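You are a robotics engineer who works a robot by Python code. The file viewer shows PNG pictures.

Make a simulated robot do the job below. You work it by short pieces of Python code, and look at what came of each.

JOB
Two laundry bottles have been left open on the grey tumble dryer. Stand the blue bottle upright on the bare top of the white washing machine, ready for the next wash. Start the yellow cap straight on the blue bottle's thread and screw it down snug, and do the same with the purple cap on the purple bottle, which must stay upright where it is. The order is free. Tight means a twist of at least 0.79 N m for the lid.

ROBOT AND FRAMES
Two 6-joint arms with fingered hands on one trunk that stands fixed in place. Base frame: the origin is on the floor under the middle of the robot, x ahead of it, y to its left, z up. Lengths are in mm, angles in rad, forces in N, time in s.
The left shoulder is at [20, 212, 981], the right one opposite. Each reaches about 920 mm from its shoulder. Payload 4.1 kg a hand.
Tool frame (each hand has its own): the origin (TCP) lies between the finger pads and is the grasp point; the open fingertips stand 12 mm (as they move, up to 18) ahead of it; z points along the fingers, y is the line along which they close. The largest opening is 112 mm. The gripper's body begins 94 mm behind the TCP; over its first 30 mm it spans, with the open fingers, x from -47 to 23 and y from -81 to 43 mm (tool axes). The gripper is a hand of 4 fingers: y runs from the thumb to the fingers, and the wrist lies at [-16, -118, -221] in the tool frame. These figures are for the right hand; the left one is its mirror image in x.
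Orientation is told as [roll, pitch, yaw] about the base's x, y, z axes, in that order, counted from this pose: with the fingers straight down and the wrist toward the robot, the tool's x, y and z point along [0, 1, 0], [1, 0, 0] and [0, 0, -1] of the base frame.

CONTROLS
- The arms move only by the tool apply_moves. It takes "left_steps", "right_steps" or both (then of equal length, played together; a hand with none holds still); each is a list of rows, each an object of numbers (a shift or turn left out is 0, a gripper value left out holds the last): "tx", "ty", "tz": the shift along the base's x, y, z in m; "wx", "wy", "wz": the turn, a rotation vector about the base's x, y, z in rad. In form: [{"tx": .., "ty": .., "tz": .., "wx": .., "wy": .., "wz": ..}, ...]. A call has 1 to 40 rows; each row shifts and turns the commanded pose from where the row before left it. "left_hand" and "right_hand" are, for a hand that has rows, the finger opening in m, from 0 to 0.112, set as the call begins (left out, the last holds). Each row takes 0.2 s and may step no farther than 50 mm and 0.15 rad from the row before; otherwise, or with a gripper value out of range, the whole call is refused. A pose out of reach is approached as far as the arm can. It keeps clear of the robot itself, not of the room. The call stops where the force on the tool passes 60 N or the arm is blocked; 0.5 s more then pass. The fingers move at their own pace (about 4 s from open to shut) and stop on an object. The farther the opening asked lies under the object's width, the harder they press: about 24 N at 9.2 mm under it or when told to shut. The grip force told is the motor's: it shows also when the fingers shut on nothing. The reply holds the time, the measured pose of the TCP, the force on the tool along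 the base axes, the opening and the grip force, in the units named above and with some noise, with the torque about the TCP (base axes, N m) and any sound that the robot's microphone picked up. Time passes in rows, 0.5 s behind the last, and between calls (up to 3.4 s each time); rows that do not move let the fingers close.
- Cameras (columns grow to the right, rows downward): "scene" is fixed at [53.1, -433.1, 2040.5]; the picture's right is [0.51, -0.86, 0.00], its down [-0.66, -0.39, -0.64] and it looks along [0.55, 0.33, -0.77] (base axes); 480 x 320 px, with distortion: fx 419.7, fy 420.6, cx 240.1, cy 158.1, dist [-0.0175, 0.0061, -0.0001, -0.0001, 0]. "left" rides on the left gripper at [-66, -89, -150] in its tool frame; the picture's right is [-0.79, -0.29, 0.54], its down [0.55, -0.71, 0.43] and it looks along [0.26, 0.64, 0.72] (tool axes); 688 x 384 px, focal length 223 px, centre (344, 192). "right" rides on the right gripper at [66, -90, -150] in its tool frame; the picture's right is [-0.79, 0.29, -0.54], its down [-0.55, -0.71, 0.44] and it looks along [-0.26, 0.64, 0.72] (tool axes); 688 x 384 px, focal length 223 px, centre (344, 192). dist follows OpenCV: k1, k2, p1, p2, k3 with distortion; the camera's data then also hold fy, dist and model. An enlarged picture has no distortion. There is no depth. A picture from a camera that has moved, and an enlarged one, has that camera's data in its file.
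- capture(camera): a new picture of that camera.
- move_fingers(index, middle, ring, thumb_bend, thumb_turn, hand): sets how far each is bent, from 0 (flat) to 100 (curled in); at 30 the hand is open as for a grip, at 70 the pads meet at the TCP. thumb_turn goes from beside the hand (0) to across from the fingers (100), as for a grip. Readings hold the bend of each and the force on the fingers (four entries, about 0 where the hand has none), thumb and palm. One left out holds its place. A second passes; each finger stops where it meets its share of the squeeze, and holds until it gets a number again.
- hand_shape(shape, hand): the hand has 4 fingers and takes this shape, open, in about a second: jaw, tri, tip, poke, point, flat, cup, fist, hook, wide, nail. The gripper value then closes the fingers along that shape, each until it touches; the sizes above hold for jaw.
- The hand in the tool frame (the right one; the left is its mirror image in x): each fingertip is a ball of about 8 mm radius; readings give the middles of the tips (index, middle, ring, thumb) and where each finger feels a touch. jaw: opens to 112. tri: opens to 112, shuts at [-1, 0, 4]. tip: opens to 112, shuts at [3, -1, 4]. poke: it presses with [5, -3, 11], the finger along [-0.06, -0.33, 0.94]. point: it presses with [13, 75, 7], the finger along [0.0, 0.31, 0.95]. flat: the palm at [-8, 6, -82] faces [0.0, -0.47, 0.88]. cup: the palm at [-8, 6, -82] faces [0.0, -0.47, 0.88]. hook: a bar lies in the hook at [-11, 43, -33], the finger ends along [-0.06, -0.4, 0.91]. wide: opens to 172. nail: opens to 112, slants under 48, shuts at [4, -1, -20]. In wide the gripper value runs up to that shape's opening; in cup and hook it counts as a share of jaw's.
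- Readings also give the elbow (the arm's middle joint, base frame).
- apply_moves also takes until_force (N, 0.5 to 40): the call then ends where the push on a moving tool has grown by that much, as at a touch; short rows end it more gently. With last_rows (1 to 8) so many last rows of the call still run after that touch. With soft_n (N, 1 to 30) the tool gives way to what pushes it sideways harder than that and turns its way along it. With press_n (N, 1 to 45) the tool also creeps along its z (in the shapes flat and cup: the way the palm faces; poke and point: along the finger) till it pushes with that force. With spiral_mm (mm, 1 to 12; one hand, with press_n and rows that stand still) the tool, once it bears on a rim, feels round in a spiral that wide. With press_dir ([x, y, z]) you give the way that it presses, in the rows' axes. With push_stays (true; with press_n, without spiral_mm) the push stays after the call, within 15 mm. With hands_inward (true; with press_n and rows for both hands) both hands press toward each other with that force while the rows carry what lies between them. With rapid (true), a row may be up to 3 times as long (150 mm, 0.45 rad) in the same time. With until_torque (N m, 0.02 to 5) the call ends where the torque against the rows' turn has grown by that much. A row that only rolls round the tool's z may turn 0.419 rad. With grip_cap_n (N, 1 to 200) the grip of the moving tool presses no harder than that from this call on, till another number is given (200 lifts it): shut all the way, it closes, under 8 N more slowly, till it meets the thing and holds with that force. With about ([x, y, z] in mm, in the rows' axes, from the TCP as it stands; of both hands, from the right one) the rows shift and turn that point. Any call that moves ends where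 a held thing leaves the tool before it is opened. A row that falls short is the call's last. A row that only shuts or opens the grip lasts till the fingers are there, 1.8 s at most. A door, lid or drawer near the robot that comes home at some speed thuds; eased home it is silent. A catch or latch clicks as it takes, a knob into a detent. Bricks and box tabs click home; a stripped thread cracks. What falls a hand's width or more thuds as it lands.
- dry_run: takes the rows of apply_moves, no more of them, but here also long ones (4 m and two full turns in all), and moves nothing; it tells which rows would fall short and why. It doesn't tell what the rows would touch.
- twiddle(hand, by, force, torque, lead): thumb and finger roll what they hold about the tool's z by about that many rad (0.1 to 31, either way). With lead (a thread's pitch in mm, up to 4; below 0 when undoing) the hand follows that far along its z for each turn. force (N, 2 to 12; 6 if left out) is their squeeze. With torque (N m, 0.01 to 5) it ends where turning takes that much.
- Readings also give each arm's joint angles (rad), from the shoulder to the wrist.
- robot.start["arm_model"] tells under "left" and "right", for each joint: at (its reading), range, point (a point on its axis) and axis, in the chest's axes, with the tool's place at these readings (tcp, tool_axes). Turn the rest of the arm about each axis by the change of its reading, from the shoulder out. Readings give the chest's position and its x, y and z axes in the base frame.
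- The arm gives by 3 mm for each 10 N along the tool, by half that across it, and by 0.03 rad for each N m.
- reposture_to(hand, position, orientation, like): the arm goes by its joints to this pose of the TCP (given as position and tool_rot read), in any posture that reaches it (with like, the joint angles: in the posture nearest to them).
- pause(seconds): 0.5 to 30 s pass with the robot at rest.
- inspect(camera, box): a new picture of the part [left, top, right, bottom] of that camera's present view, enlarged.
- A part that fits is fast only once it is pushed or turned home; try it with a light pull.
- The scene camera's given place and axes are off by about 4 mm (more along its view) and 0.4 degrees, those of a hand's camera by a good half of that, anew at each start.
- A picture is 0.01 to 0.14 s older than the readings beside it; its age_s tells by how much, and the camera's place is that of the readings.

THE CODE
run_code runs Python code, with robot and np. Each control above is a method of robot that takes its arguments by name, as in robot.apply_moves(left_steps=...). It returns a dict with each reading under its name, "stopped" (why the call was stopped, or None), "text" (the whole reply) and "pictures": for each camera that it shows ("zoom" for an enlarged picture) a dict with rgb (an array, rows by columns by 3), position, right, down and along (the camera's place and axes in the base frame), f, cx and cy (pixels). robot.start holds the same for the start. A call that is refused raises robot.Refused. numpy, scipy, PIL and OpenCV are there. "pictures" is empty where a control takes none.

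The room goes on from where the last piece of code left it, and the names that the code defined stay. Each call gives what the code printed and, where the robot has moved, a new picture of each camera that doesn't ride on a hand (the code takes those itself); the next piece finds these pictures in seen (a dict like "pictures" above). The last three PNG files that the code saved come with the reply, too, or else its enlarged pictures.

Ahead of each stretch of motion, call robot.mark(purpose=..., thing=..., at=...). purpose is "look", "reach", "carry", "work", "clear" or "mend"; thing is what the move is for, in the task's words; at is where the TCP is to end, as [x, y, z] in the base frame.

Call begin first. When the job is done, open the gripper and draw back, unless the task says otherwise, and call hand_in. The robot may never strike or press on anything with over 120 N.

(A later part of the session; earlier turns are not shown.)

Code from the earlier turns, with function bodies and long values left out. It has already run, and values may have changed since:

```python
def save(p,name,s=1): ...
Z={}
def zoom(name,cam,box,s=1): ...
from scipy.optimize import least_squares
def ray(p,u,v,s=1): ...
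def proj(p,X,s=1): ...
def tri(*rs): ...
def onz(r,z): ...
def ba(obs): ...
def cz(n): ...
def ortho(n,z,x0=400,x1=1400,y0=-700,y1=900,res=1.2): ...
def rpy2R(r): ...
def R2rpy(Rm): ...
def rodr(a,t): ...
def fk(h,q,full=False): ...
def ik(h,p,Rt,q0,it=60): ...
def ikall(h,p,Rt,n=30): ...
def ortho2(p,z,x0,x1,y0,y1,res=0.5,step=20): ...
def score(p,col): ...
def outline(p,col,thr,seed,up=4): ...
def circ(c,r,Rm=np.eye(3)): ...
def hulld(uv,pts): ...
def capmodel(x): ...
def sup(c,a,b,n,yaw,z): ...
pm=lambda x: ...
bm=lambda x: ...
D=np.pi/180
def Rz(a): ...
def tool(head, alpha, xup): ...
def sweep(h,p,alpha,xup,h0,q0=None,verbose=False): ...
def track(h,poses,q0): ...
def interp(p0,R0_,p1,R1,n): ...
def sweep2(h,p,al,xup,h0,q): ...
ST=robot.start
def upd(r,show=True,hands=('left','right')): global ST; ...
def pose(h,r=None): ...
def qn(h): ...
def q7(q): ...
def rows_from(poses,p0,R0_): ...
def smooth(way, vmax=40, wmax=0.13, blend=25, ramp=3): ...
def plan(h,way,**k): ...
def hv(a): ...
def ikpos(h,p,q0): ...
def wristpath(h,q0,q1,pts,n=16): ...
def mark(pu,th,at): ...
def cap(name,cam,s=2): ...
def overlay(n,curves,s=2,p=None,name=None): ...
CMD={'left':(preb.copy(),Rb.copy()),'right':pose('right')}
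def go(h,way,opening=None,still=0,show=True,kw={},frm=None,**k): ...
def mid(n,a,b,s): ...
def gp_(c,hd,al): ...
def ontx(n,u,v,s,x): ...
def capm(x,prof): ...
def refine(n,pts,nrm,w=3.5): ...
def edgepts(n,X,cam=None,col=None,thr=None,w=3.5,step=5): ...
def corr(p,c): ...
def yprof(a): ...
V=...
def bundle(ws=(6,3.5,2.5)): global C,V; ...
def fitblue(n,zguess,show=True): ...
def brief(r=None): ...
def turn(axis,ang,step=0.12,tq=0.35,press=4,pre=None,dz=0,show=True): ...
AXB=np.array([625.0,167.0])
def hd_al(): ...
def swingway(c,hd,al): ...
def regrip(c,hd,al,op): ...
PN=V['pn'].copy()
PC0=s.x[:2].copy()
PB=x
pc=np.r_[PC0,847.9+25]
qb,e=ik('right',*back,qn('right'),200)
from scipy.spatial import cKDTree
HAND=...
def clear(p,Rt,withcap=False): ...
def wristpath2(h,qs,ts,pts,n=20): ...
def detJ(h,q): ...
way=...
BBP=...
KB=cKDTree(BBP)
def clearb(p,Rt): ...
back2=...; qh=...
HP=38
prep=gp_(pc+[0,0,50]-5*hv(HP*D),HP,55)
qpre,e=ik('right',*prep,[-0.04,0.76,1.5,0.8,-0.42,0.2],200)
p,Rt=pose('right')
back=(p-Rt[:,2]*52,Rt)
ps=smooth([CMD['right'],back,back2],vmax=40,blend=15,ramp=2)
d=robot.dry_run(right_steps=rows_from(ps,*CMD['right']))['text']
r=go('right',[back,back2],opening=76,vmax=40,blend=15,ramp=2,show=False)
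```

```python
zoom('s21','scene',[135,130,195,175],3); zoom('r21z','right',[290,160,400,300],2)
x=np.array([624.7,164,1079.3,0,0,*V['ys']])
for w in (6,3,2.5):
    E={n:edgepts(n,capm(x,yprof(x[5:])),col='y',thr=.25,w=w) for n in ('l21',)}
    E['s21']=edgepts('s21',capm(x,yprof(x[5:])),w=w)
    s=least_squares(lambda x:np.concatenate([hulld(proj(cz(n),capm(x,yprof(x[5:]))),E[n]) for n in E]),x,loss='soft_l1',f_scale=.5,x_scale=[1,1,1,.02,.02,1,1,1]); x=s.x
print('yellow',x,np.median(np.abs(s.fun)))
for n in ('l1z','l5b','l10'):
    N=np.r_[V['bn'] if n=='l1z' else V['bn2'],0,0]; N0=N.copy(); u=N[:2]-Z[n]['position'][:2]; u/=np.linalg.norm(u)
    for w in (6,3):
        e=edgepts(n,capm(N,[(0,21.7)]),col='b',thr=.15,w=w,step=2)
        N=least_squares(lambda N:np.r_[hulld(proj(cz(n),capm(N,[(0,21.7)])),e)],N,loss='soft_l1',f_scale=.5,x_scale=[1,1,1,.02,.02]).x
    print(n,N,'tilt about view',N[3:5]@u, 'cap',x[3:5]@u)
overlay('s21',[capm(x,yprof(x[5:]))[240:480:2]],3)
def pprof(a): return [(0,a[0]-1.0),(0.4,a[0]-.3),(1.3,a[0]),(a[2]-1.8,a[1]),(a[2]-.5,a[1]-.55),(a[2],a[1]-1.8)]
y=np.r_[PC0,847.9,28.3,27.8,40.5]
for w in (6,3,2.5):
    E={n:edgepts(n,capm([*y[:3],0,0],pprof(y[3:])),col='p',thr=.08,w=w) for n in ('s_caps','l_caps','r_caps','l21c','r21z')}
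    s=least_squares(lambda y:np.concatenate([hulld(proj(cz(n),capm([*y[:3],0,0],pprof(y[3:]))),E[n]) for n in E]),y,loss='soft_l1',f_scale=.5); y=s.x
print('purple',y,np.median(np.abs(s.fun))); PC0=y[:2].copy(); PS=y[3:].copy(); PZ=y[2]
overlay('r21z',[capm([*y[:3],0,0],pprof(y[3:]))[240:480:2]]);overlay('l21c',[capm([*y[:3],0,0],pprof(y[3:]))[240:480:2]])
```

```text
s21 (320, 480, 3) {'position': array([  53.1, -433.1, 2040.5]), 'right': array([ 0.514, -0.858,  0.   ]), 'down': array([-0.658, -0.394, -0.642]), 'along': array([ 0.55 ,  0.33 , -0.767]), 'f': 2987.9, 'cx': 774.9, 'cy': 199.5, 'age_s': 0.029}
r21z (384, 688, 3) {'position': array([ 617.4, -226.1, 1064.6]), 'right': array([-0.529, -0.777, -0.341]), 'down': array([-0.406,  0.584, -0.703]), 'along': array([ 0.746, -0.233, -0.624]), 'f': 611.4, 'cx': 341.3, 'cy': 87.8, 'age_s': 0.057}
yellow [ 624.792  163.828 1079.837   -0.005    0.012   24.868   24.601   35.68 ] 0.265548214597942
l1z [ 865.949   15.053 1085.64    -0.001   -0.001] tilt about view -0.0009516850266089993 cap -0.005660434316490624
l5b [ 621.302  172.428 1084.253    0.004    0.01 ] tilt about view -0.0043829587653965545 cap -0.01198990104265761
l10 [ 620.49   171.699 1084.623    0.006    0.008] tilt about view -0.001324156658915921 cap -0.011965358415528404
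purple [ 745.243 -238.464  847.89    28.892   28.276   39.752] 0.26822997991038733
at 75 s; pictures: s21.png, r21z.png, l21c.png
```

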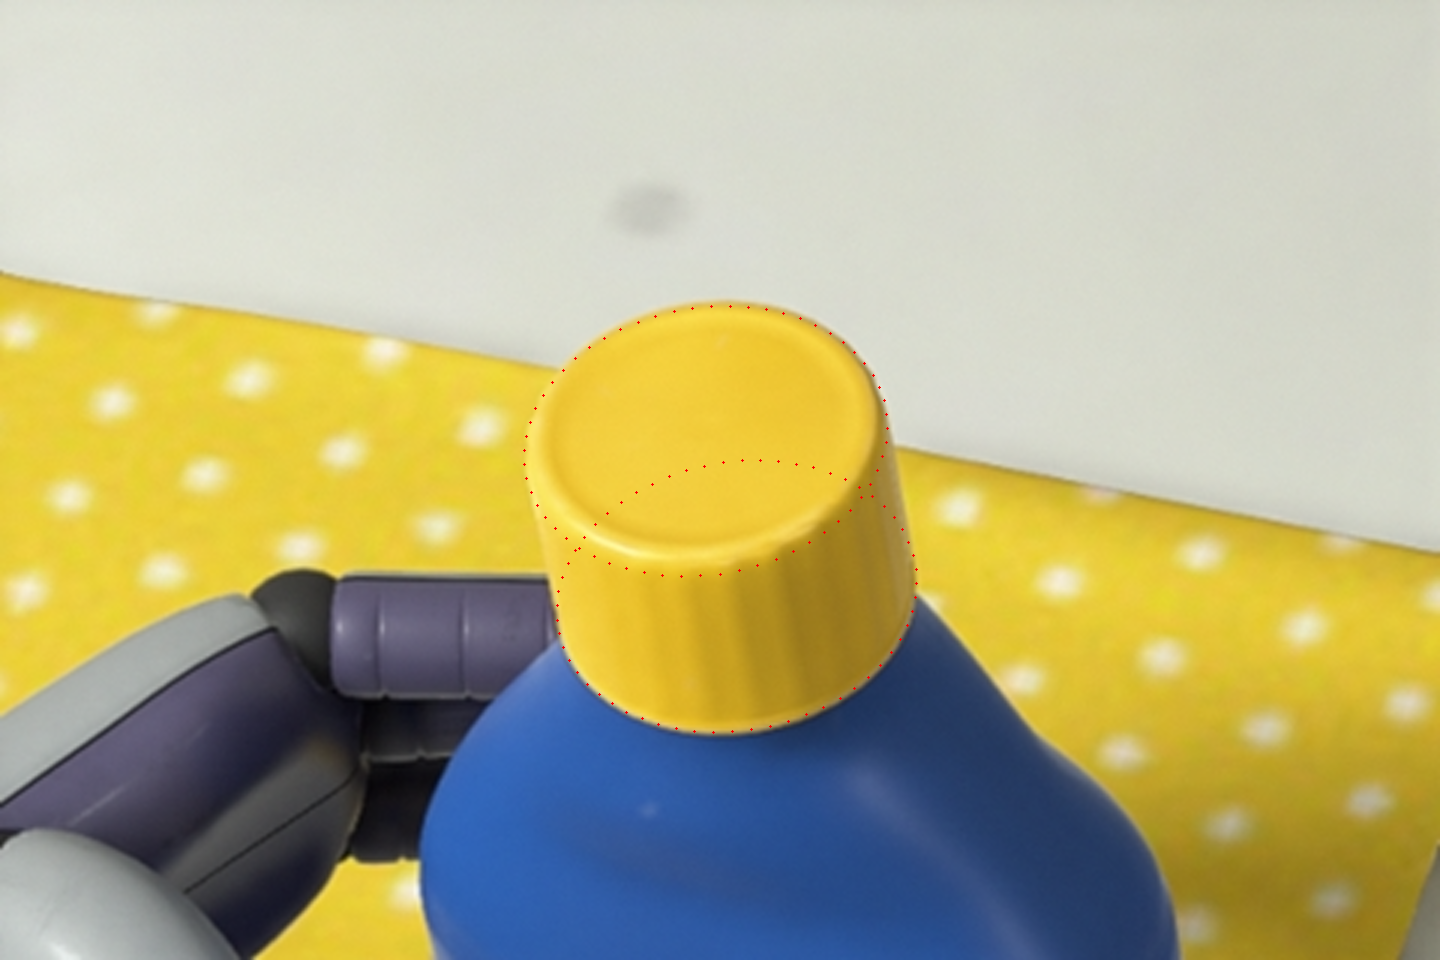

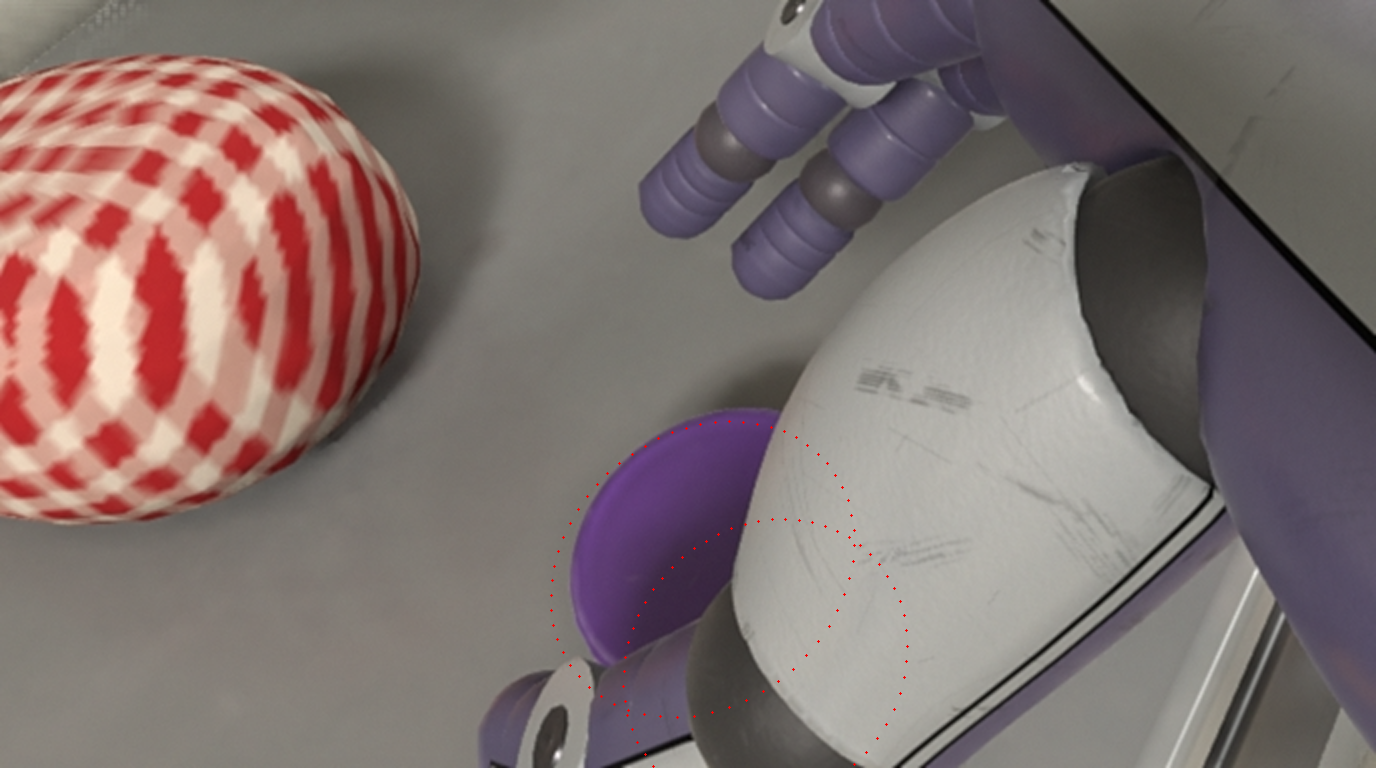

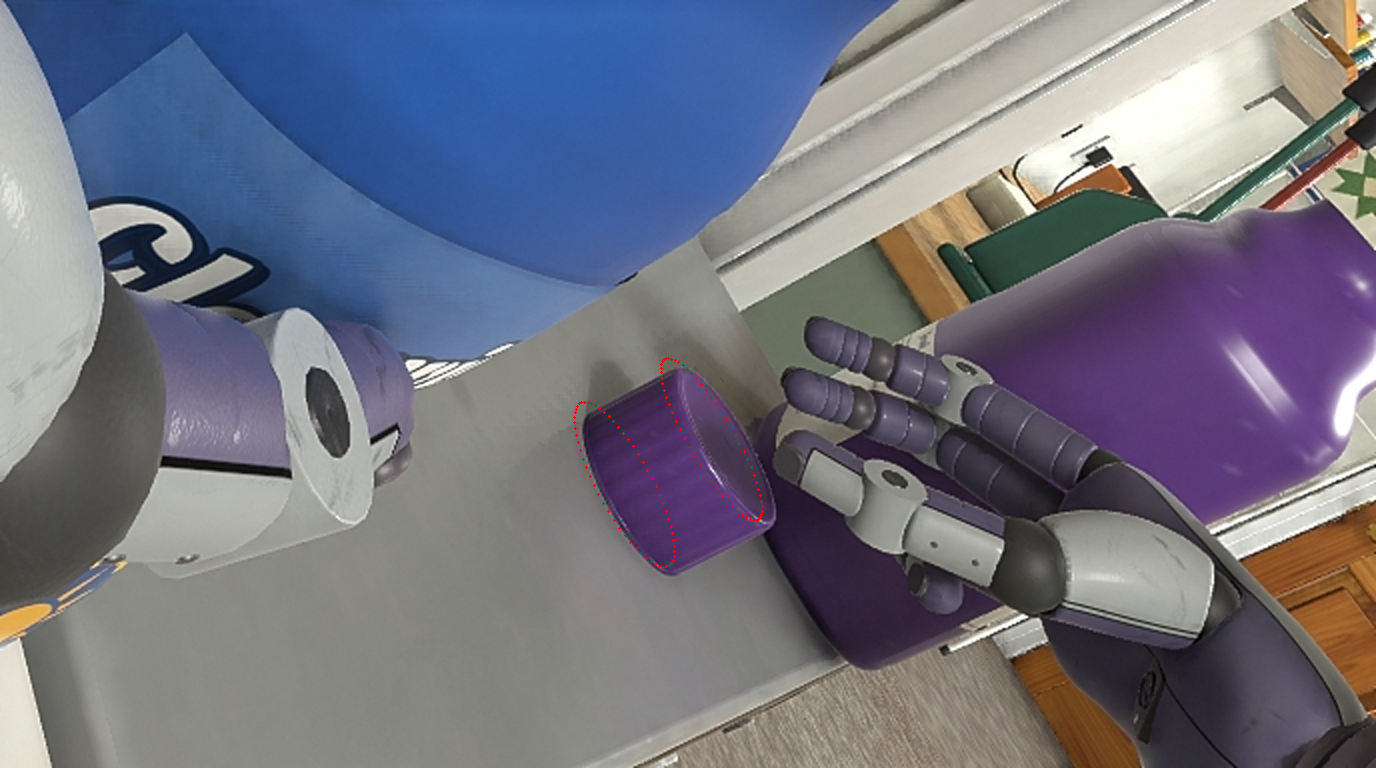

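```python
zoom('s21c','scene',[270,200,330,245],3)
y=np.r_[PC0+[0,-4],PZ]
for w in (7,4,2.5):
    E={n:edgepts(n,capm([*y[:3],0,0],pprof(PS)),col='p',thr=.08,w=w) for n in ('l21c','r21z')}
    s=least_squares(lambda y:np.concatenate([hulld(proj(cz(n),capm([*y[:3],0,0],pprof(PS))),E[n]) for n in E]),y,loss='soft_l1',f_scale=.5); y=s.x
print('purple',y,np.median(np.abs(s.fun)),{n:len(E[n]) for n in E})
M=capm([*y[:3],0,0],pprof(PS))[240:480:2]
overlay('r21z',[M]);overlay('l21c',[M,circ(PN,26),pose('right')[0]+np.array(ST['right_fingertips'])@pose('right')[1].T]);overlay('s21c',[M],3)
```

```text
s21c (320, 480, 3) {'position': array([  53.1, -433.1, 2040.5]), 'right': array([ 0.514, -0.858,  0.   ]), 'down': array([-0.658, -0.394, -0.642]), 'along': array([ 0.55 ,  0.33 , -0.767]), 'f': 2982.5, 'cx': -186.3, 'cy': -297.5, 'age_s': 0.029}
purple [ 743.146 -242.526  849.286] 0.44798374812808106 {'l21c': 50, 'r21z': 40}
at 75 s; pictures: r21z.png, l21c.png, s21c.png
```

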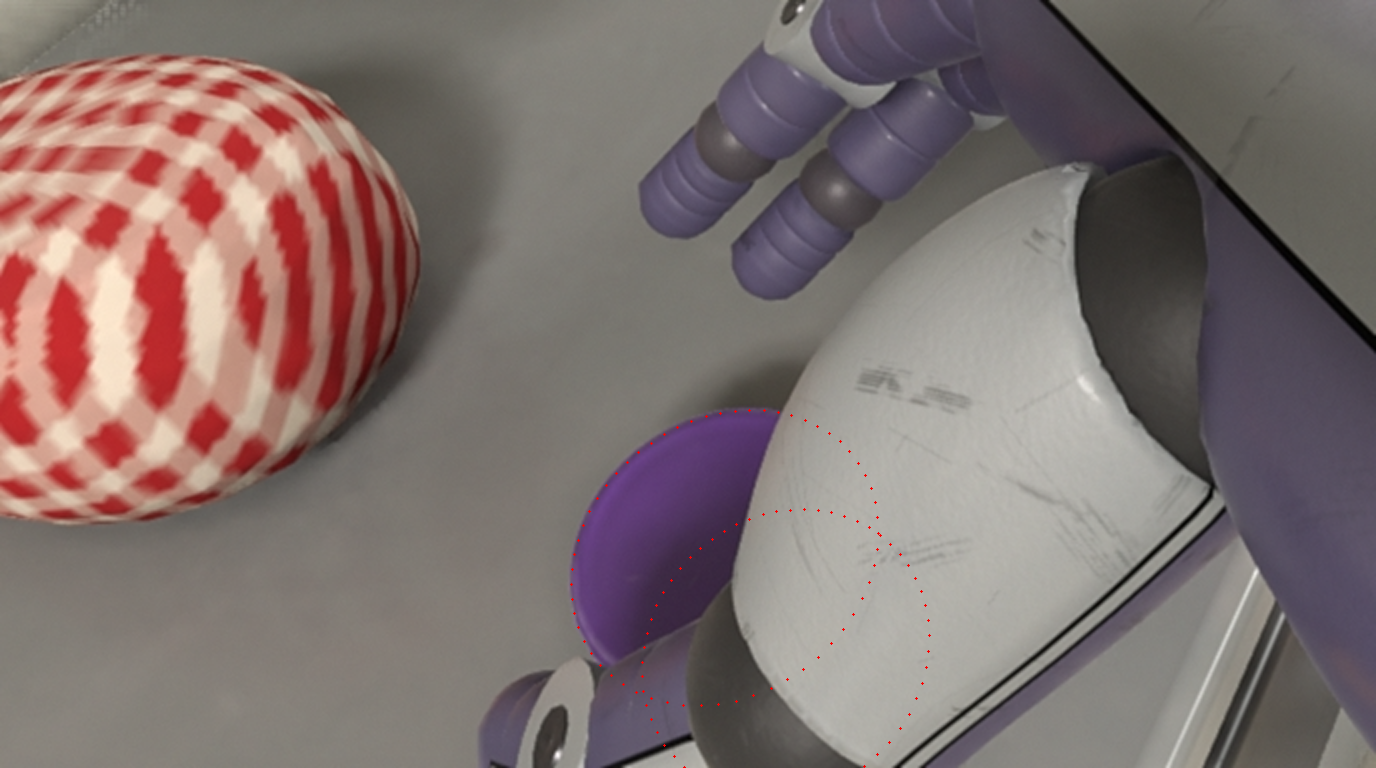

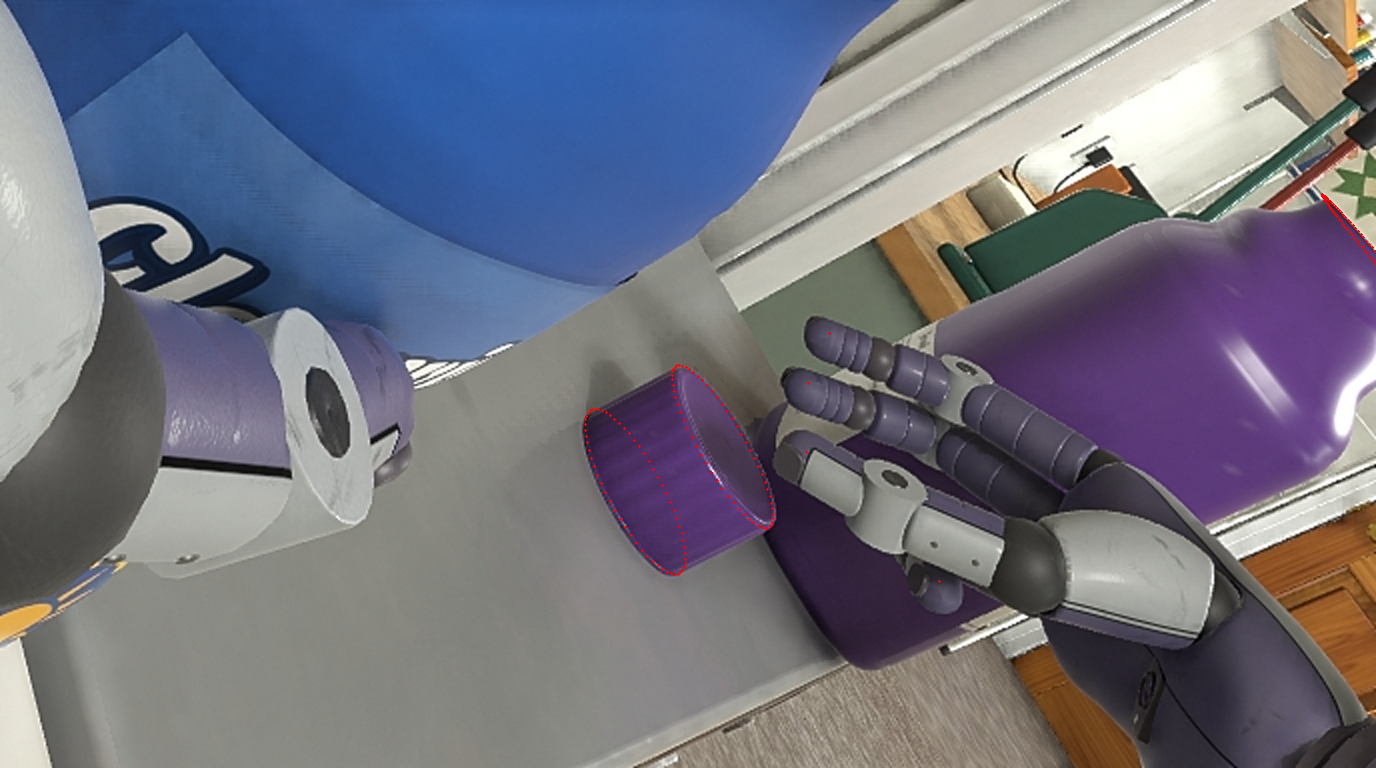

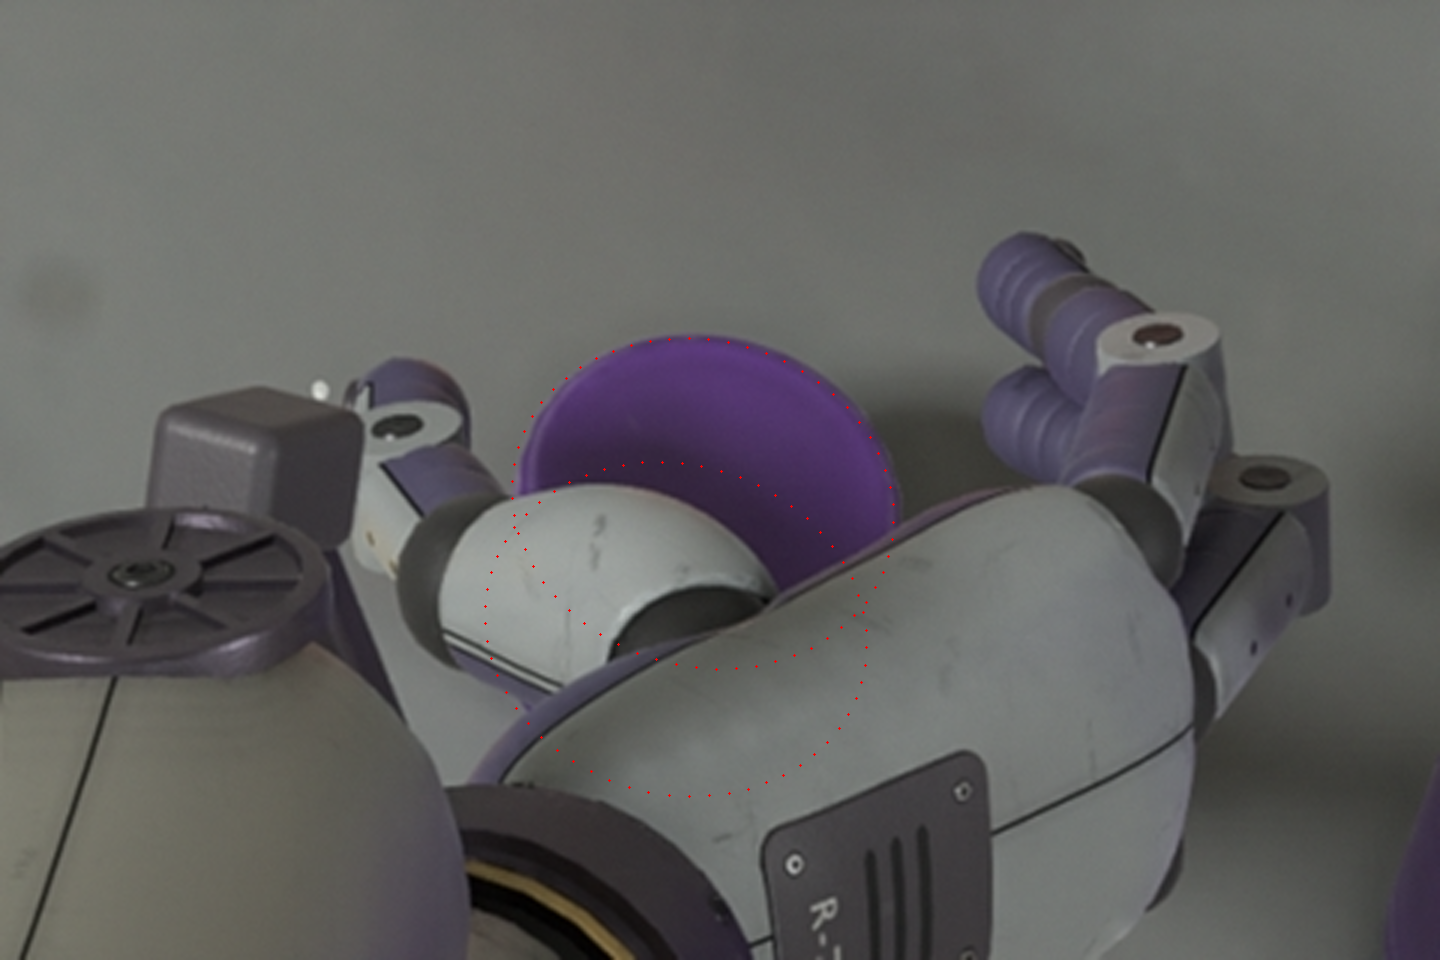

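```python
pc=np.array([743.5,-242.9,874.0])
r=go('right',[gp_(pc+[0,0,28],HP,55),gp_(pc,HP,55)],vmax=16,ramp=2,blend=8,show=False); brief()
if not r['stopped'] and max(r['right_finger forces'])<1 and np.linalg.norm(r['right_contact_force'])<2.5:
    zoom('r22a','right',[290,160,400,300],2)
    go('right',[],opening=0,still=2,show=False); brief(); print(ST['right_fingertips'],ST['right_touch'])
zoom('r22','right',[290,160,400,300],2); zoom('l22','left',[385,265,460,330],2)
overlay('r22',[M]);overlay('l22',[M]); PICK=pose('right')
```

```text
t 76.6 G [ 743.5 -244.3  873.4] hd 38.0 al 55.1 roll -0.0 F [0.8, -0.7, 0.0] T [0.0, -0.03, 0.02] op 73.1 ff [0.0, 0.0, 0.0, 0.0, 0.1, 0.0] 
   left F [-0.6, 0.2, -4.2] T [0.04, -0.02, 0.02] ff [10.8, 8.6, 2.7, 0.0, 22.4, 0.0] | stop: None []
r22a (384, 688, 3) {'position': array([ 620. , -229.3, 1014.7]), 'right': array([-0.529, -0.777, -0.341]), 'down': array([-0.406,  0.584, -0.703]), 'along': array([ 0.745, -0.234, -0.624]), 'f': 611.4, 'cx': 341.3, 'cy': 87.8, 'age_s': 0.053}
t 78.5 G [ 743.5 -244.1  873.7] hd 38.0 al 55.1 roll 0.1 F [-0.13, 0.06, 0.01] T [0.01, 0.03, -0.03] op 47.2 ff [12.0, 10.6, 0.0, 0.0, 23.3, 0.0] 
   left F [-1.0, -0.5, -4.2] T [0.03, -0.02, -0.02] ff [10.9, 8.7, 2.7, 0.1, 22.5, 0.0] | stop: None []
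[[8.4, 32.2, 3.8], [-10.8, 32.0, 4.1], [-27.3, -24.1, -57.3], [0.4, -33.8, 2.4]] [[9.0, 28.1, 4.4], [-9.7, 26.9, 6.0], None, [0.8, -29.2, 3.9]]
r22 (384, 688, 3) {'position': array([ 620., -229., 1015.]), 'right': array([-0.529, -0.778, -0.341]), 'down': array([-0.406,  0.584, -0.703]), 'along': array([ 0.746, -0.234, -0.624]), 'f': 611.4, 'cx': 341.3, 'cy': 87.8, 'age_s': 0.048}
l22 (384, 688, 3) {'position': array([ 501.4,  293.9, 1060.3]), 'right': array([-0.143, -0.657,  0.741]), 'down': array([-0.602, -0.536, -0.592]), 'along': array([ 0.786, -0.53 , -0.319]), 'f': 1316.9, 'cx': -119.8, 'cy': -431.3, 'age_s': 0.051}
at 78 s; pictures: scene, r22a.png, r22.png, l22.png
```

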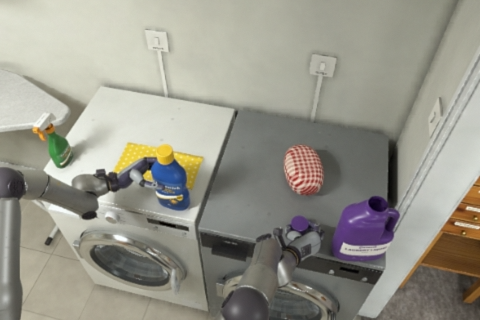

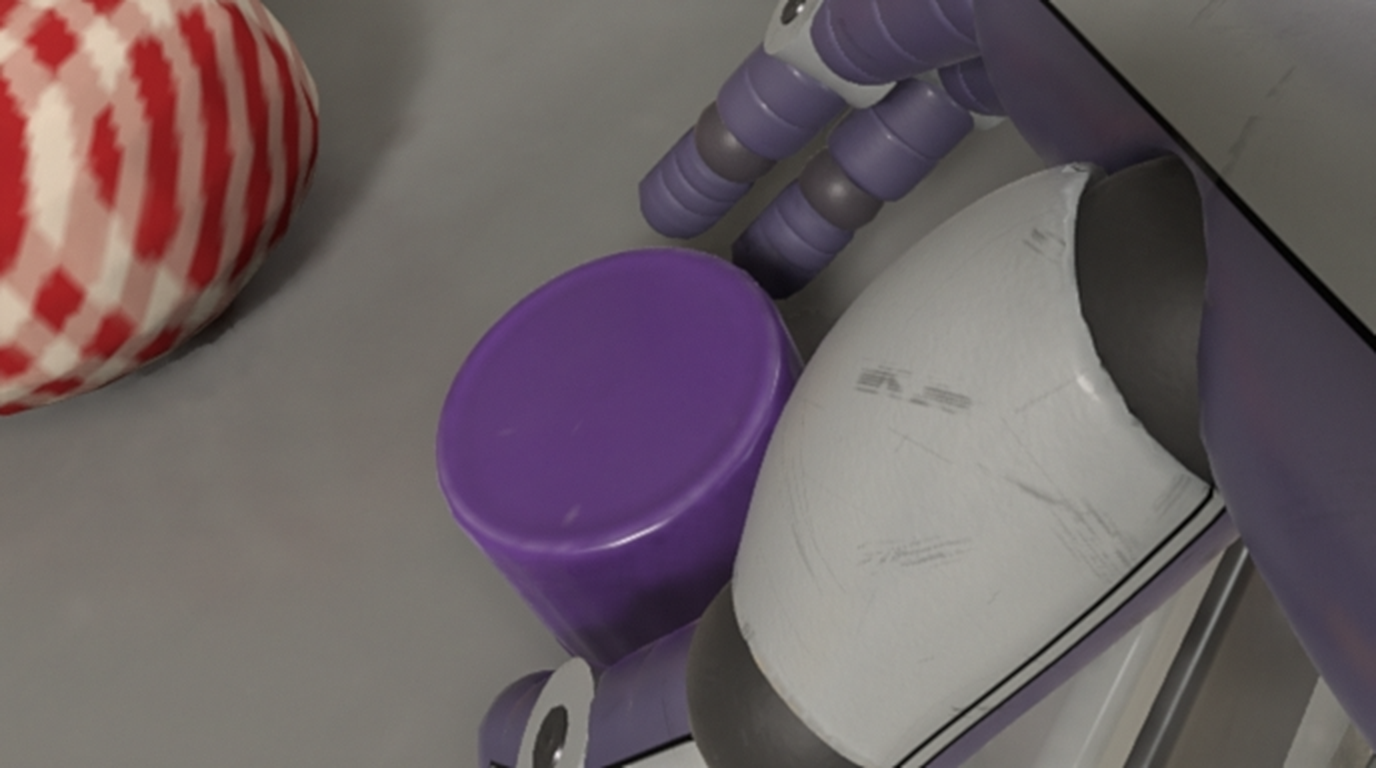

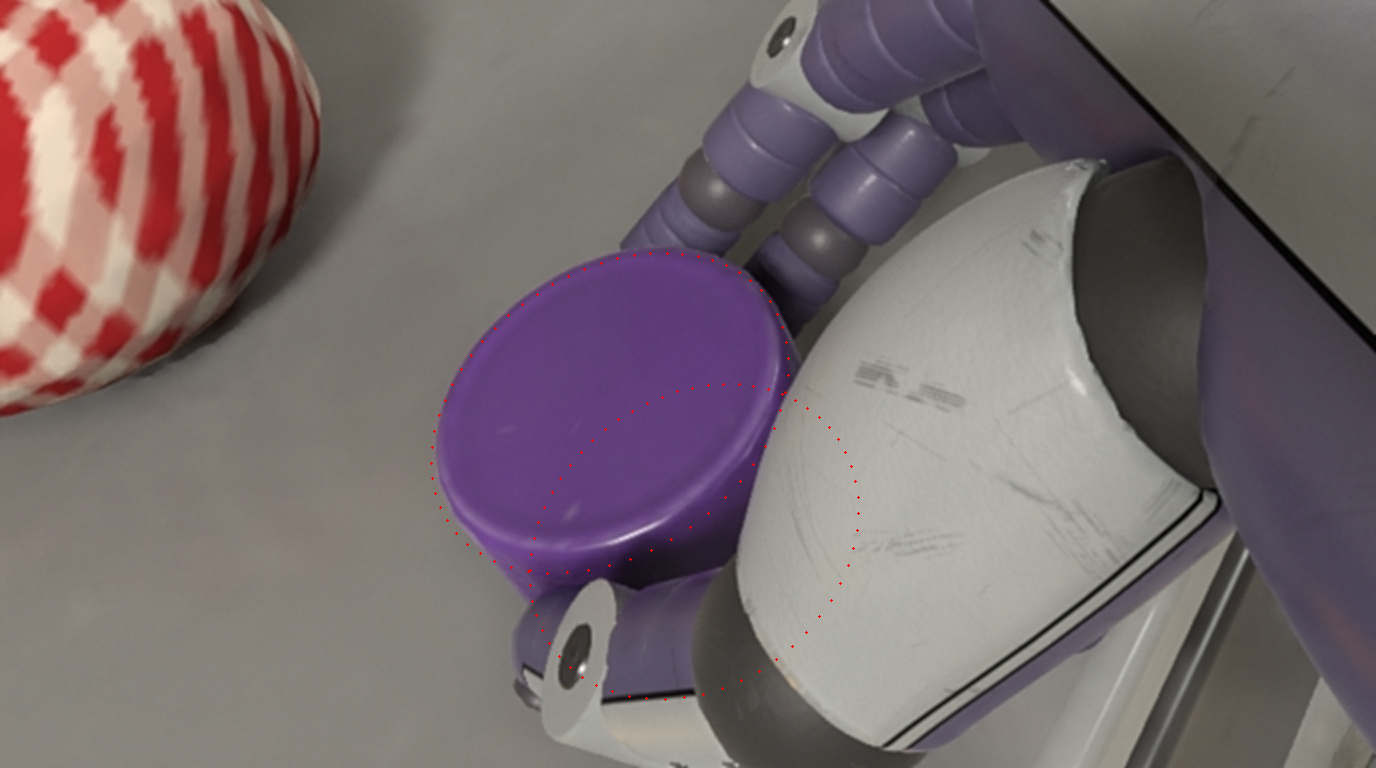

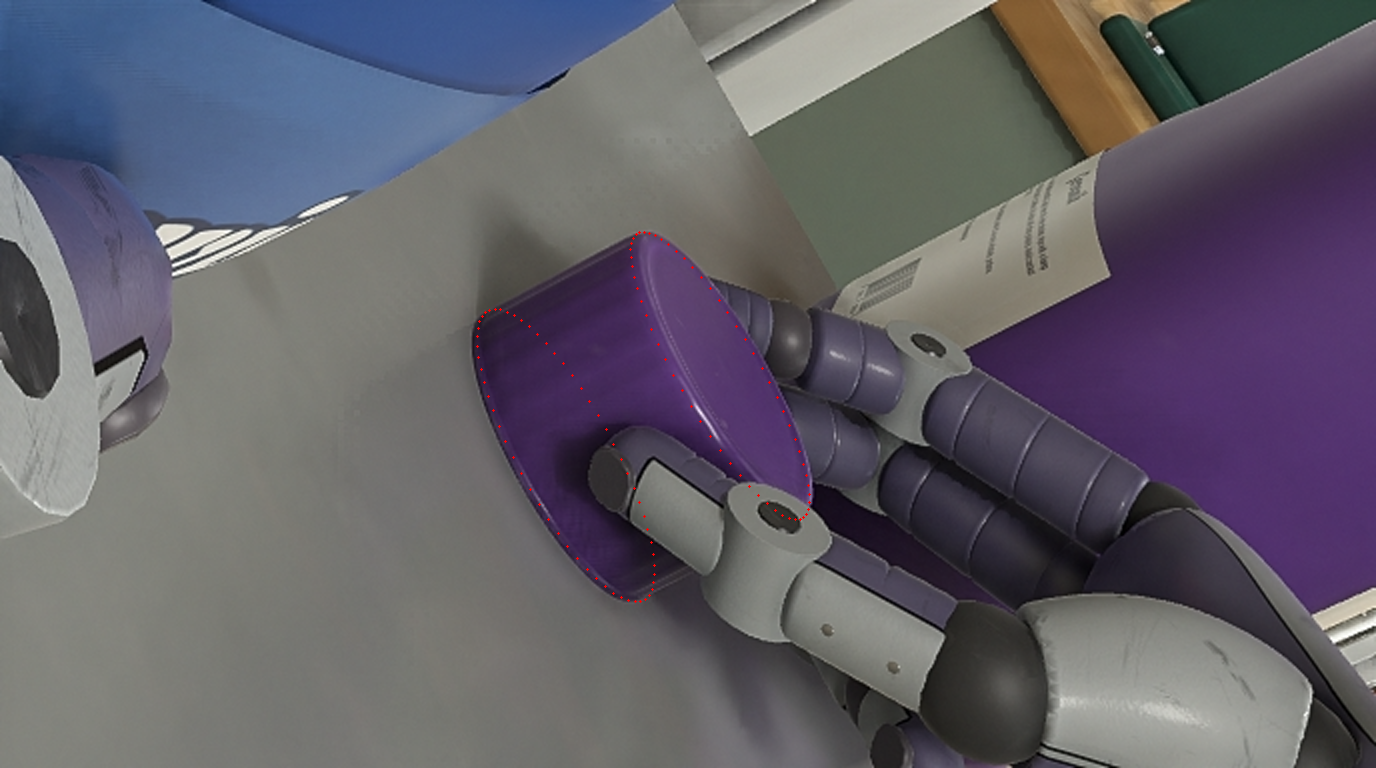

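```python
def camat(h,p,Rt,ref):
    p0,R_0=ref[1]; c=dict(Z[ref[0]]); Mx=Rt@R_0.T
    c['position']=p+Mx@(c['position']-p0)
    for k in ('right','down','along'): c[k]=Mx@c[k]
    return c
RR=('r0',pose('right',robot.start)); RL=('l0',pose('left',robot.start))
lift=gp_(pc+[-10,10,45],HP,55); ql,e=ik('right',*lift,qn('right'),200)
for tgt,hd in (([715,-255,1160],40),([715,-255,1160],52),([720,-270,1165],55),([720,-270,1165],62)):
    qh,e=ik('right',*gp_(tgt,hd,55),[0,0.45,1.4,-.4,0.25,1.1],200); print('to',tgt,hd,qh,e<1e-3,detJ('right',qh),proj(camat('right',*gp_(tgt,hd,55),RR),PN,2))
    print([float(clear(*fk('right',ql+(qh-ql)*t),True)) for t in np.linspace(0,1,9)])
# left brace
PBc=np.r_[(PB[:2]+PN[:2])/2,0]; U=hv(PB[5]); W=hv(PB[5]+np.pi/2)
def surf(u,sg=1,off=0):
    v=sg*PB[3]*(1-(abs(u)/PB[2])**PB[4])**(1/PB[4]); n=np.array([np.sign(u)*(abs(u)/PB[2])**(PB[4]-1)/PB[2],sg*(abs(v)/PB[3])**(PB[4]-1)/PB[3]]); n/=np.linalg.norm(n)
    return PBc+(u+off*n[0])*U+(v+off*n[1])*W,n[0]*U+n[1]*W,u*n[1]-v*n[0]
for u in (-60,-55,-50,-45,-40):
    tp,n,lev=surf(u,1,8); tp[2]=1005; print('u',u,tp,n,lev,np.linalg.norm(tp-[20,212,981]))
    for tip in ([0,63,4],[0,88,-2]):
        out=[]
        for al in (80,90):
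            for hd in (-70,-75,-80,-85):
                Rt=tool(hd*D,al*D,-1); q,e=ik('left',tp-Rt@tip,Rt,[-0.7,1.4,.7,0,-.3,1.],150)
                out.append((al,hd,round(q[2],2),round(e*300,1)))
        print('   ',tip,[(a,b,float(c),float(d)) for a,b,c,d in out])
```

```text
to [715, -255, 1160] 40 [-0.068  0.392  1.605 -1.499  0.259  2.403] True 0.4222855930891513 [[869.165 316.246]]
[43.1, 39.1, 40.0, 42.4, 43.5, 46.6, 56.4, 75.3, 97.2]
to [715, -255, 1160] 52 [-0.091  0.447  1.323 -0.326  0.32   1.142] True 0.45857874817738886 [[929.468 327.157]]
[43.1, 39.9, 39.0, 38.7, 38.8, 45.3, 57.6, 73.6, 86.4]
to [720, -270, 1165] 55 [-0.05   0.492  1.139 -0.048  0.459  0.832] True 0.6620627239934087 [[929.164 352.576]]
[43.1, 37.2, 33.4, 30.3, 29.0, 36.4, 50.6, 66.0, 73.7]
to [720, -270, 1165] 62 [-0.001  0.557  0.94   0.199  0.649  0.545] True 0.8439634841464048 [[963.426 365.776]]
[43.1, 35.1, 29.4, 24.9, 23.1, 31.2, 46.4, 57.9, 66.4]
u -60 [ 785.367 -354.966 1005.   ] [0.591 0.807 0.   ] -39.87488185203693 952.7921556484971
    [0, 63, 4] [(80, -70, 0.03, 219.1), (80, -75, 0.56, 60.8), (80, -80, 0.33, 0.0), (80, -85, 0.43, 0.1), (90, -70, 0.03, 11.0), (90, -75, 0.3, 8.5), (90, -80, 0.19, 1.5), (90, -85, 0.35, 1.3)]
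    [0, 88, -2] [(80, -70, 0.09, 8.9), (80, -75, 0.44, 27.8), (80, -80, 0.36, 20.8), (80, -85, 0.67, 0.0), (90, -70, 0.03, 27.8), (90, -75, 0.29, 0.0), (90, -80, 0.57, 0.0), (90, -85, 0.67, 0.0)]
u -55 [ 790.1   -358.802 1005.   ] [0.664 0.748 0.   ] -39.8852846654962 958.8768318937563
    [0, 63, 4] [(80, -70, 0.14, 39.7), (80, -75, 0.53, 67.0), (80, -80, 0.27, 5.0), (80, -85, 0.31, 14.3), (90, -70, 0.14, 80.9), (90, -75, 0.2, 25.2), (90, -80, 0.03, 9.0), (90, -85, 0.46, 12.1)]
    [0, 88, -2] [(80, -70, 0.3, 14.0), (80, -75, 0.37, 58.4), (80, -80, 0.08, 0.0), (80, -85, 0.6, 0.0), (90, -70, 0.03, 36.0), (90, -75, 0.14, 10.1), (90, -80, 0.44, 0.0), (90, -85, 0.58, 0.0)]
u -50 [ 794.273 -362.796 1005.   ] [0.716 0.698 0.   ] -38.56956851270448 964.606073308237
    [0, 63, 4] [(80, -70, 0.26, 88.0), (80, -75, 0.52, 72.2), (80, -80, 0.27, 15.5), (80, -85, 0.46, 17.2), (90, -70, 0.15, 90.2), (90, -75, 0.38, 56.1), (90, -80, 0.3, 13.9), (90, -85, 0.39, 20.6)]
    [0, 88, -2] [(80, -70, 0.31, 20.8), (80, -75, 0.63, 65.1), (80, -80, 0.24, 0.0), (80, -85, 0.51, 0.0), (90, -70, 0.03, 38.2), (90, -75, 0.03, 17.6), (90, -80, 0.27, 2.8), (90, -85, 0.44, 0.1)]
u -45 [ 798.042 -366.899 1005.   ] [0.755 0.656 0.   ] -36.377592988504524 970.0772092934952
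    [0, 63, 4] [(80, -70, 0.25, 98.9), (80, -75, 0.23, 93.6), (80, -80, 0.28, 19.6), (80, -85, 0.41, 23.5), (90, -70, 0.13, 135.3), (90, -75, 0.21, 38.0), (90, -80, 0.19, 34.3), (90, -85, 0.35, 26.2)]
    [0, 88, -2] [(80, -70, 0.33, 23.7), (80, -75, 0.6, 71.8), (80, -80, 0.25, 1.8), (80, -85, 0.36, 1.2), (90, -70, 0.03, 40.6), (90, -75, 0.03, 45.6), (90, -80, 0.03, 8.5), (90, -85, 0.27, 6.9)]
u -40 [ 801.507 -371.083 1005.   ] [0.784 0.621 0.   ] -33.5712846438085 975.3536713087909
    [0, 63, 4] [(80, -70, 0.11, 51.3), (80, -75, 0.26, 20.3), (80, -80, 0.3, 25.0), (80, -85, 0.3, 29.4), (90, -70, 0.03, 79.2), (90, -75, 0.21, 42.7), (90, -80, 0.58, 27.7), (90, -85, 0.34, 30.4)]
    [0, 88, -2] [(80, -70, 0.34, 29.0), (80, -75, 0.58, 76.3), (80, -80, 0.27, 13.7), (80, -85, 0.4, 12.2), (90, -70, 0.03, 43.5), (90, -75, 0.2, 20.7), (90, -80, 0.2, 20.1), (90, -85, 0.34, 16.3)]
at 78 s; pictures: none, as the robot has not moved
```

```python
mark('carry','purple cap',gp_([*PN[:2],1123],30,55)[0])
r=go('right',[lift],vmax=20,ramp=2,show=False); brief(); assert not r['stopped']
up=gp_([715,-255,1160],50,55); qh,e=ik('right',*up,[-0.091,0.447,1.323,-0.326,0.32,1.142],200); print(qh,e,detJ('right',qh))
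r=upd(robot.reposture_to(hand='right',position=[float(v) for v in up[0]],orientation=[float(v) for v in R2rpy(up[1])],like=q7(qh)),False); brief(); print(qn('right')); CMD['right']=up
assert not r['stopped']
cap('r23','right')
way=[gp_([745,-335,1170],42,55),gp_([PN[0]-.5,PN[1],1167],25,55)]
ps=smooth([CMD['right']]+way,vmax=36,ramp=2.5)
d=robot.dry_run(right_steps=rows_from(ps,*CMD['right']))['text']; print(d,[float(clear(*x,True)) for x in ps])
if d.startswith('every'):
    go('right',way,vmax=36,ramp=2.5,show=False); brief(); print(qn('right'))
zoom('l24','left',[495,235,575,300],2); zoom('s24','scene',[345,160,420,230],3); zoom('r24','right',[290,160,400,300],2);
```

```text
t 79.8 G [ 731.9 -232.5  919.2] hd 38.0 al 55.1 roll 0.1 F [-0.6, 0.7, -0.3] T [0.0, 0.01, 0.0] op 47.2 ff [12.1, 10.5, 0.0, 0.0, 23.2, 0.0] 
   left F [0.0, -0.1, -4.3] T [0.03, -0.02, -0.01] ff [11.1, 8.7, 2.4, 0.0, 22.5, 0.0] | stop: None []
[-0.096  0.433  1.393 -0.52   0.273  1.352] 0.00011256307523998307 0.37053401707280414
Traceback (most recent call last):
  File "code55", line 5, in <module>
    r=upd(robot.reposture_to(hand='right',position=[float(v) for v in up[0]],orientation=[float(v) for v in R2rpy(up[1])],like=q7(qh)),False); brief(); print(qn('right')); CMD['right']=up
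          ~~~~~~~~~~~~~~~~~~^^^^^^^^^^^^^^^^^^^^^^^^^^^^^^^^^^^^^^^^^^^^^^^^^^^^^^^^^^^^^^^^^^^^^^^^^^^^^^^^^^^^^^^^^^^^^^^^^^^^^^^^^^
Refused: it found no way there; nothing moved
at 80 s; pictures: scene
```

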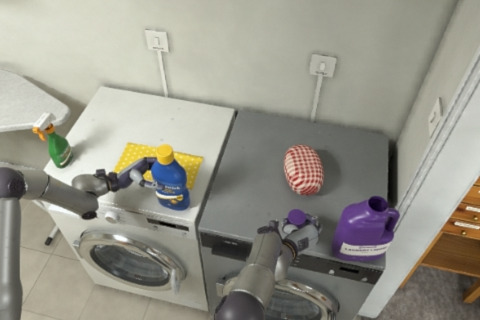

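```python
ok=False
for tgt,hd in (([720,-270,1175],52),([720,-270,1165],57),([720,-270,1200],45),([720,-270,1170],20)):
    up=gp_(tgt,hd,55); qh,e=ik('right',*up,[-0.05,0.49,1.2,-0.6,0.46,1.4],200); 
    cl=min(clear(*fk('right',qn('right')+(qh-qn('right'))*t),True) for t in np.linspace(0,1,15)); print(tgt,hd,qh,e,detJ('right',qh),cl)
    if e>1e-3 or cl<20: continue
    try:
        r=upd(robot.reposture_to(hand='right',position=[float(v) for v in up[0]],orientation=[float(v) for v in R2rpy(up[1])],like=q7(qh)),False); ok=True; break
    except robot.Refused as ex: print('refused',ex)
if ok:
    brief(); print(qn('right')); CMD['right']=up
    assert not r['stopped']
    cap('r23','right')
    way=[gp_([748,-345,1172],42,55),gp_([PN[0]-.5,PN[1],1167],25,55)]
    ps=smooth([CMD['right']]+way,vmax=36,ramp=2.5)
    d=robot.dry_run(right_steps=rows_from(ps,*CMD['right']))['text']; print(d,[float(clear(*x,True)) for x in ps])
    if d.startswith('every') and hd>30:
        go('right',way,vmax=36,ramp=2.5,show=False); brief(); print(qn('right'))
    zoom('l24','left',[495,235,575,300],2); zoom('s24','scene',[345,160,420,230],3); zoom('r24','right',[290,160,400,300],2);
```

```text
[720, -270, 1175] 52 [-0.076  0.47   1.193 -0.216  0.418  1.022] 8.40965704629873e-05 0.5857275051458534 33.2
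refused it found no way there; nothing moved
[720, -270, 1165] 57 [-0.036  0.509  1.082  0.039  0.511  0.731] 3.0081766883862538e-06 0.7270459426464594 27.4
refused it found no way there; nothing moved
[720, -270, 1200] 45 [-0.123  0.432  1.291 -0.645  0.394  1.504] 1.6065680973295193e-07 0.5120220867824521 41.6
refused it found no way there; nothing moved
[720, -270, 1170] 20 [-0.183  0.437  1.575 -1.61   0.669  2.715] 2.717095917217829e-07 1.0731415160702382 44.1
refused it found no way there; nothing moved
at 80 s; pictures: scene
```

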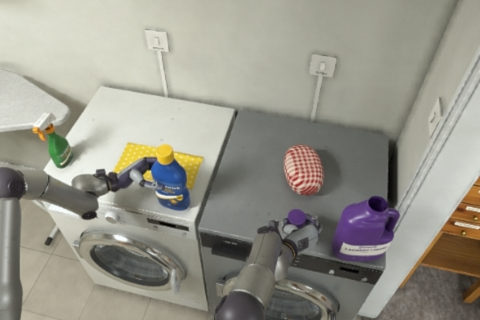

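```python
q0=qn('right'); print(q0)
hovp=gp_([PN[0]-.5,PN[1],1167],25,55); good=[]
for tgt,hd in (([720,-270,1172],52),([720,-270,1172],60)):
    up=gp_(tgt,hd,55); qh,e=ik('right',*up,[-0.05,0.49,1.2,-0.1,0.46,.9],200)
    for q4c in (-.6,-.3,0,.3,.6,.9,1.2):
        res=[]
        for vm in (26,34,44):
            tc=q0[4]/(q0[4]-qh[4]); qc=q0+(qh-q0)*tc; qc[5]+=qc[3]-q4c; qc[3]=q4c
            way=wristpath2('right',[q0,qc,qh],[0,tc,1],[CMD['right'][0],up[0]]); way[-1]=up; way+=[gp_([748,-345,1172],42,55),hovp]
            ps=smooth([CMD['right']]+way,vmax=vm,blend=20)
            d=robot.dry_run(right_steps=rows_from(ps,*CMD['right']))['text'].split('\n')[0]; res.append((len(ps),d.replace('right hand would fall short: ','')[:38]))
            if d.startswith('every'): good.append((hd,q4c,vm,way))
        print(hd,q4c,res)
```

```text
[-0.035  0.728  1.532  0.803 -0.36   0.138]
52 -0.6 [(20, 'every row is in reach'), (16, 'every row is in reach'), (13, 'every row is in reach')]
52 -0.3 [(20, 'every row is in reach'), (16, 'every row is in reach'), (13, 'every row is in reach')]
52 0 [(20, 'every row is in reach'), (16, 'every row is in reach'), (13, 'every row is in reach')]
52 0.3 [(20, 'every row is in reach'), (16, 'every row is in reach'), (13, 'every row is in reach')]
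52 0.6 [(20, 'every row is in reach'), (16, 'every row is in reach'), (13, 'every row is in reach')]
52 0.9 [(20, 'every row is in reach'), (16, 'every row is in reach'), (13, 'every row is in reach')]
52 1.2 [(20, 'every row is in reach'), (16, 'row 9, 10, 12, 14, 16 (row 9: joint 6 '), (13, 'every row is in reach')]
60 -0.6 [(20, 'every row is in reach'), (16, 'every row is in reach'), (14, 'row 4, 5, 6, 10, 11, 12, 13 (row 4: th')]
60 -0.3 [(20, 'every row is in reach'), (16, 'every row is in reach'), (14, 'row 4, 5, 6, 10, 11, 12, 13, 14 (row 4')]
60 0 [(20, 'every row is in reach'), (16, 'row 4, 5, 6, 11, 12, 13, 14, 15, 16 (r'), (14, 'row 4, 5, 10, 11, 12, 13 (row 4: the a')]
60 0.3 [(20, 'every row is in reach'), (16, 'every row is in reach'), (14, "row 4 (row 4: the arm can't take that ")]
60 0.6 [(20, 'every row is in reach'), (16, 'every row is in reach'), (14, 'every row is in reach')]
60 0.9 [(20, 'every row is in reach'), (16, 'every row is in reach'), (14, 'every row is in reach')]
60 1.2 [(20, 'every row is in reach'), (16, 'every row is in reach'), (14, 'every row is in reach')]
at 80 s; pictures: scene
```

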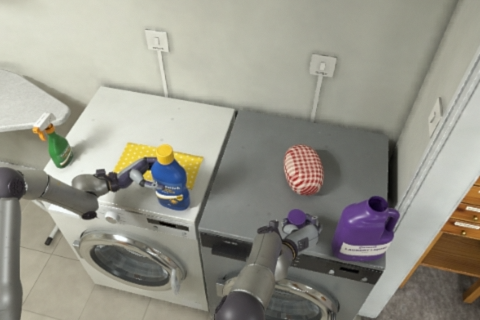

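```python
way=[g for g in good if g[:3]==(52,.3,34)][0][3]
w1=way[:-2]+[gp_([736,-315,1173],47,55)]
ps=smooth([CMD['right']]+w1,vmax=34,blend=20,ramp=2)
d=robot.dry_run(right_steps=rows_from(ps+smooth([w1[-1],hovp],vmax=34,ramp=2),*CMD['right']))['text']; cl=[float(clear(*x,True)) for x in ps]; print(d,cl)
assert d.startswith('every') and min(cl)>20
r=go('right',w1,vmax=34,blend=20,ramp=2,show=False); brief(); print(qn('right'))
cap('r23','right')
assert not r['stopped'] and qn('right')[4]>0.3 and abs(qn('right')[3])<1
go('right',[hovp],vmax=34,ramp=2,show=False); brief(); print(qn('right'))
zoom('l24','left',[495,235,575,300],2); zoom('s24','scene',[345,160,420,230],3); zoom('r24','right',[290,160,400,300],2);
```

```text
every row is in reach
right fingertips at the last pose, as now bent (base frame): [[799.0, -461.0, 1174.0], [787.0, -465.0, 1158.0], [706.0, -441.0, 1183.0], [764.0, -403.0, 1168.0]] [40.1, 33.2, 25.7, 19.0, 14.7, 24.9, 47.1, 68.2, 74.8, 62.7, 57.1]
Traceback (most recent call last):
  File "code58", line 6, in <module>
    assert d.startswith('every') and min(cl)>20
           ^^^^^^^^^^^^^^^^^^^^^^^^^^^^^^^^^^^^
AssertionError
at 80 s; pictures: scene
```

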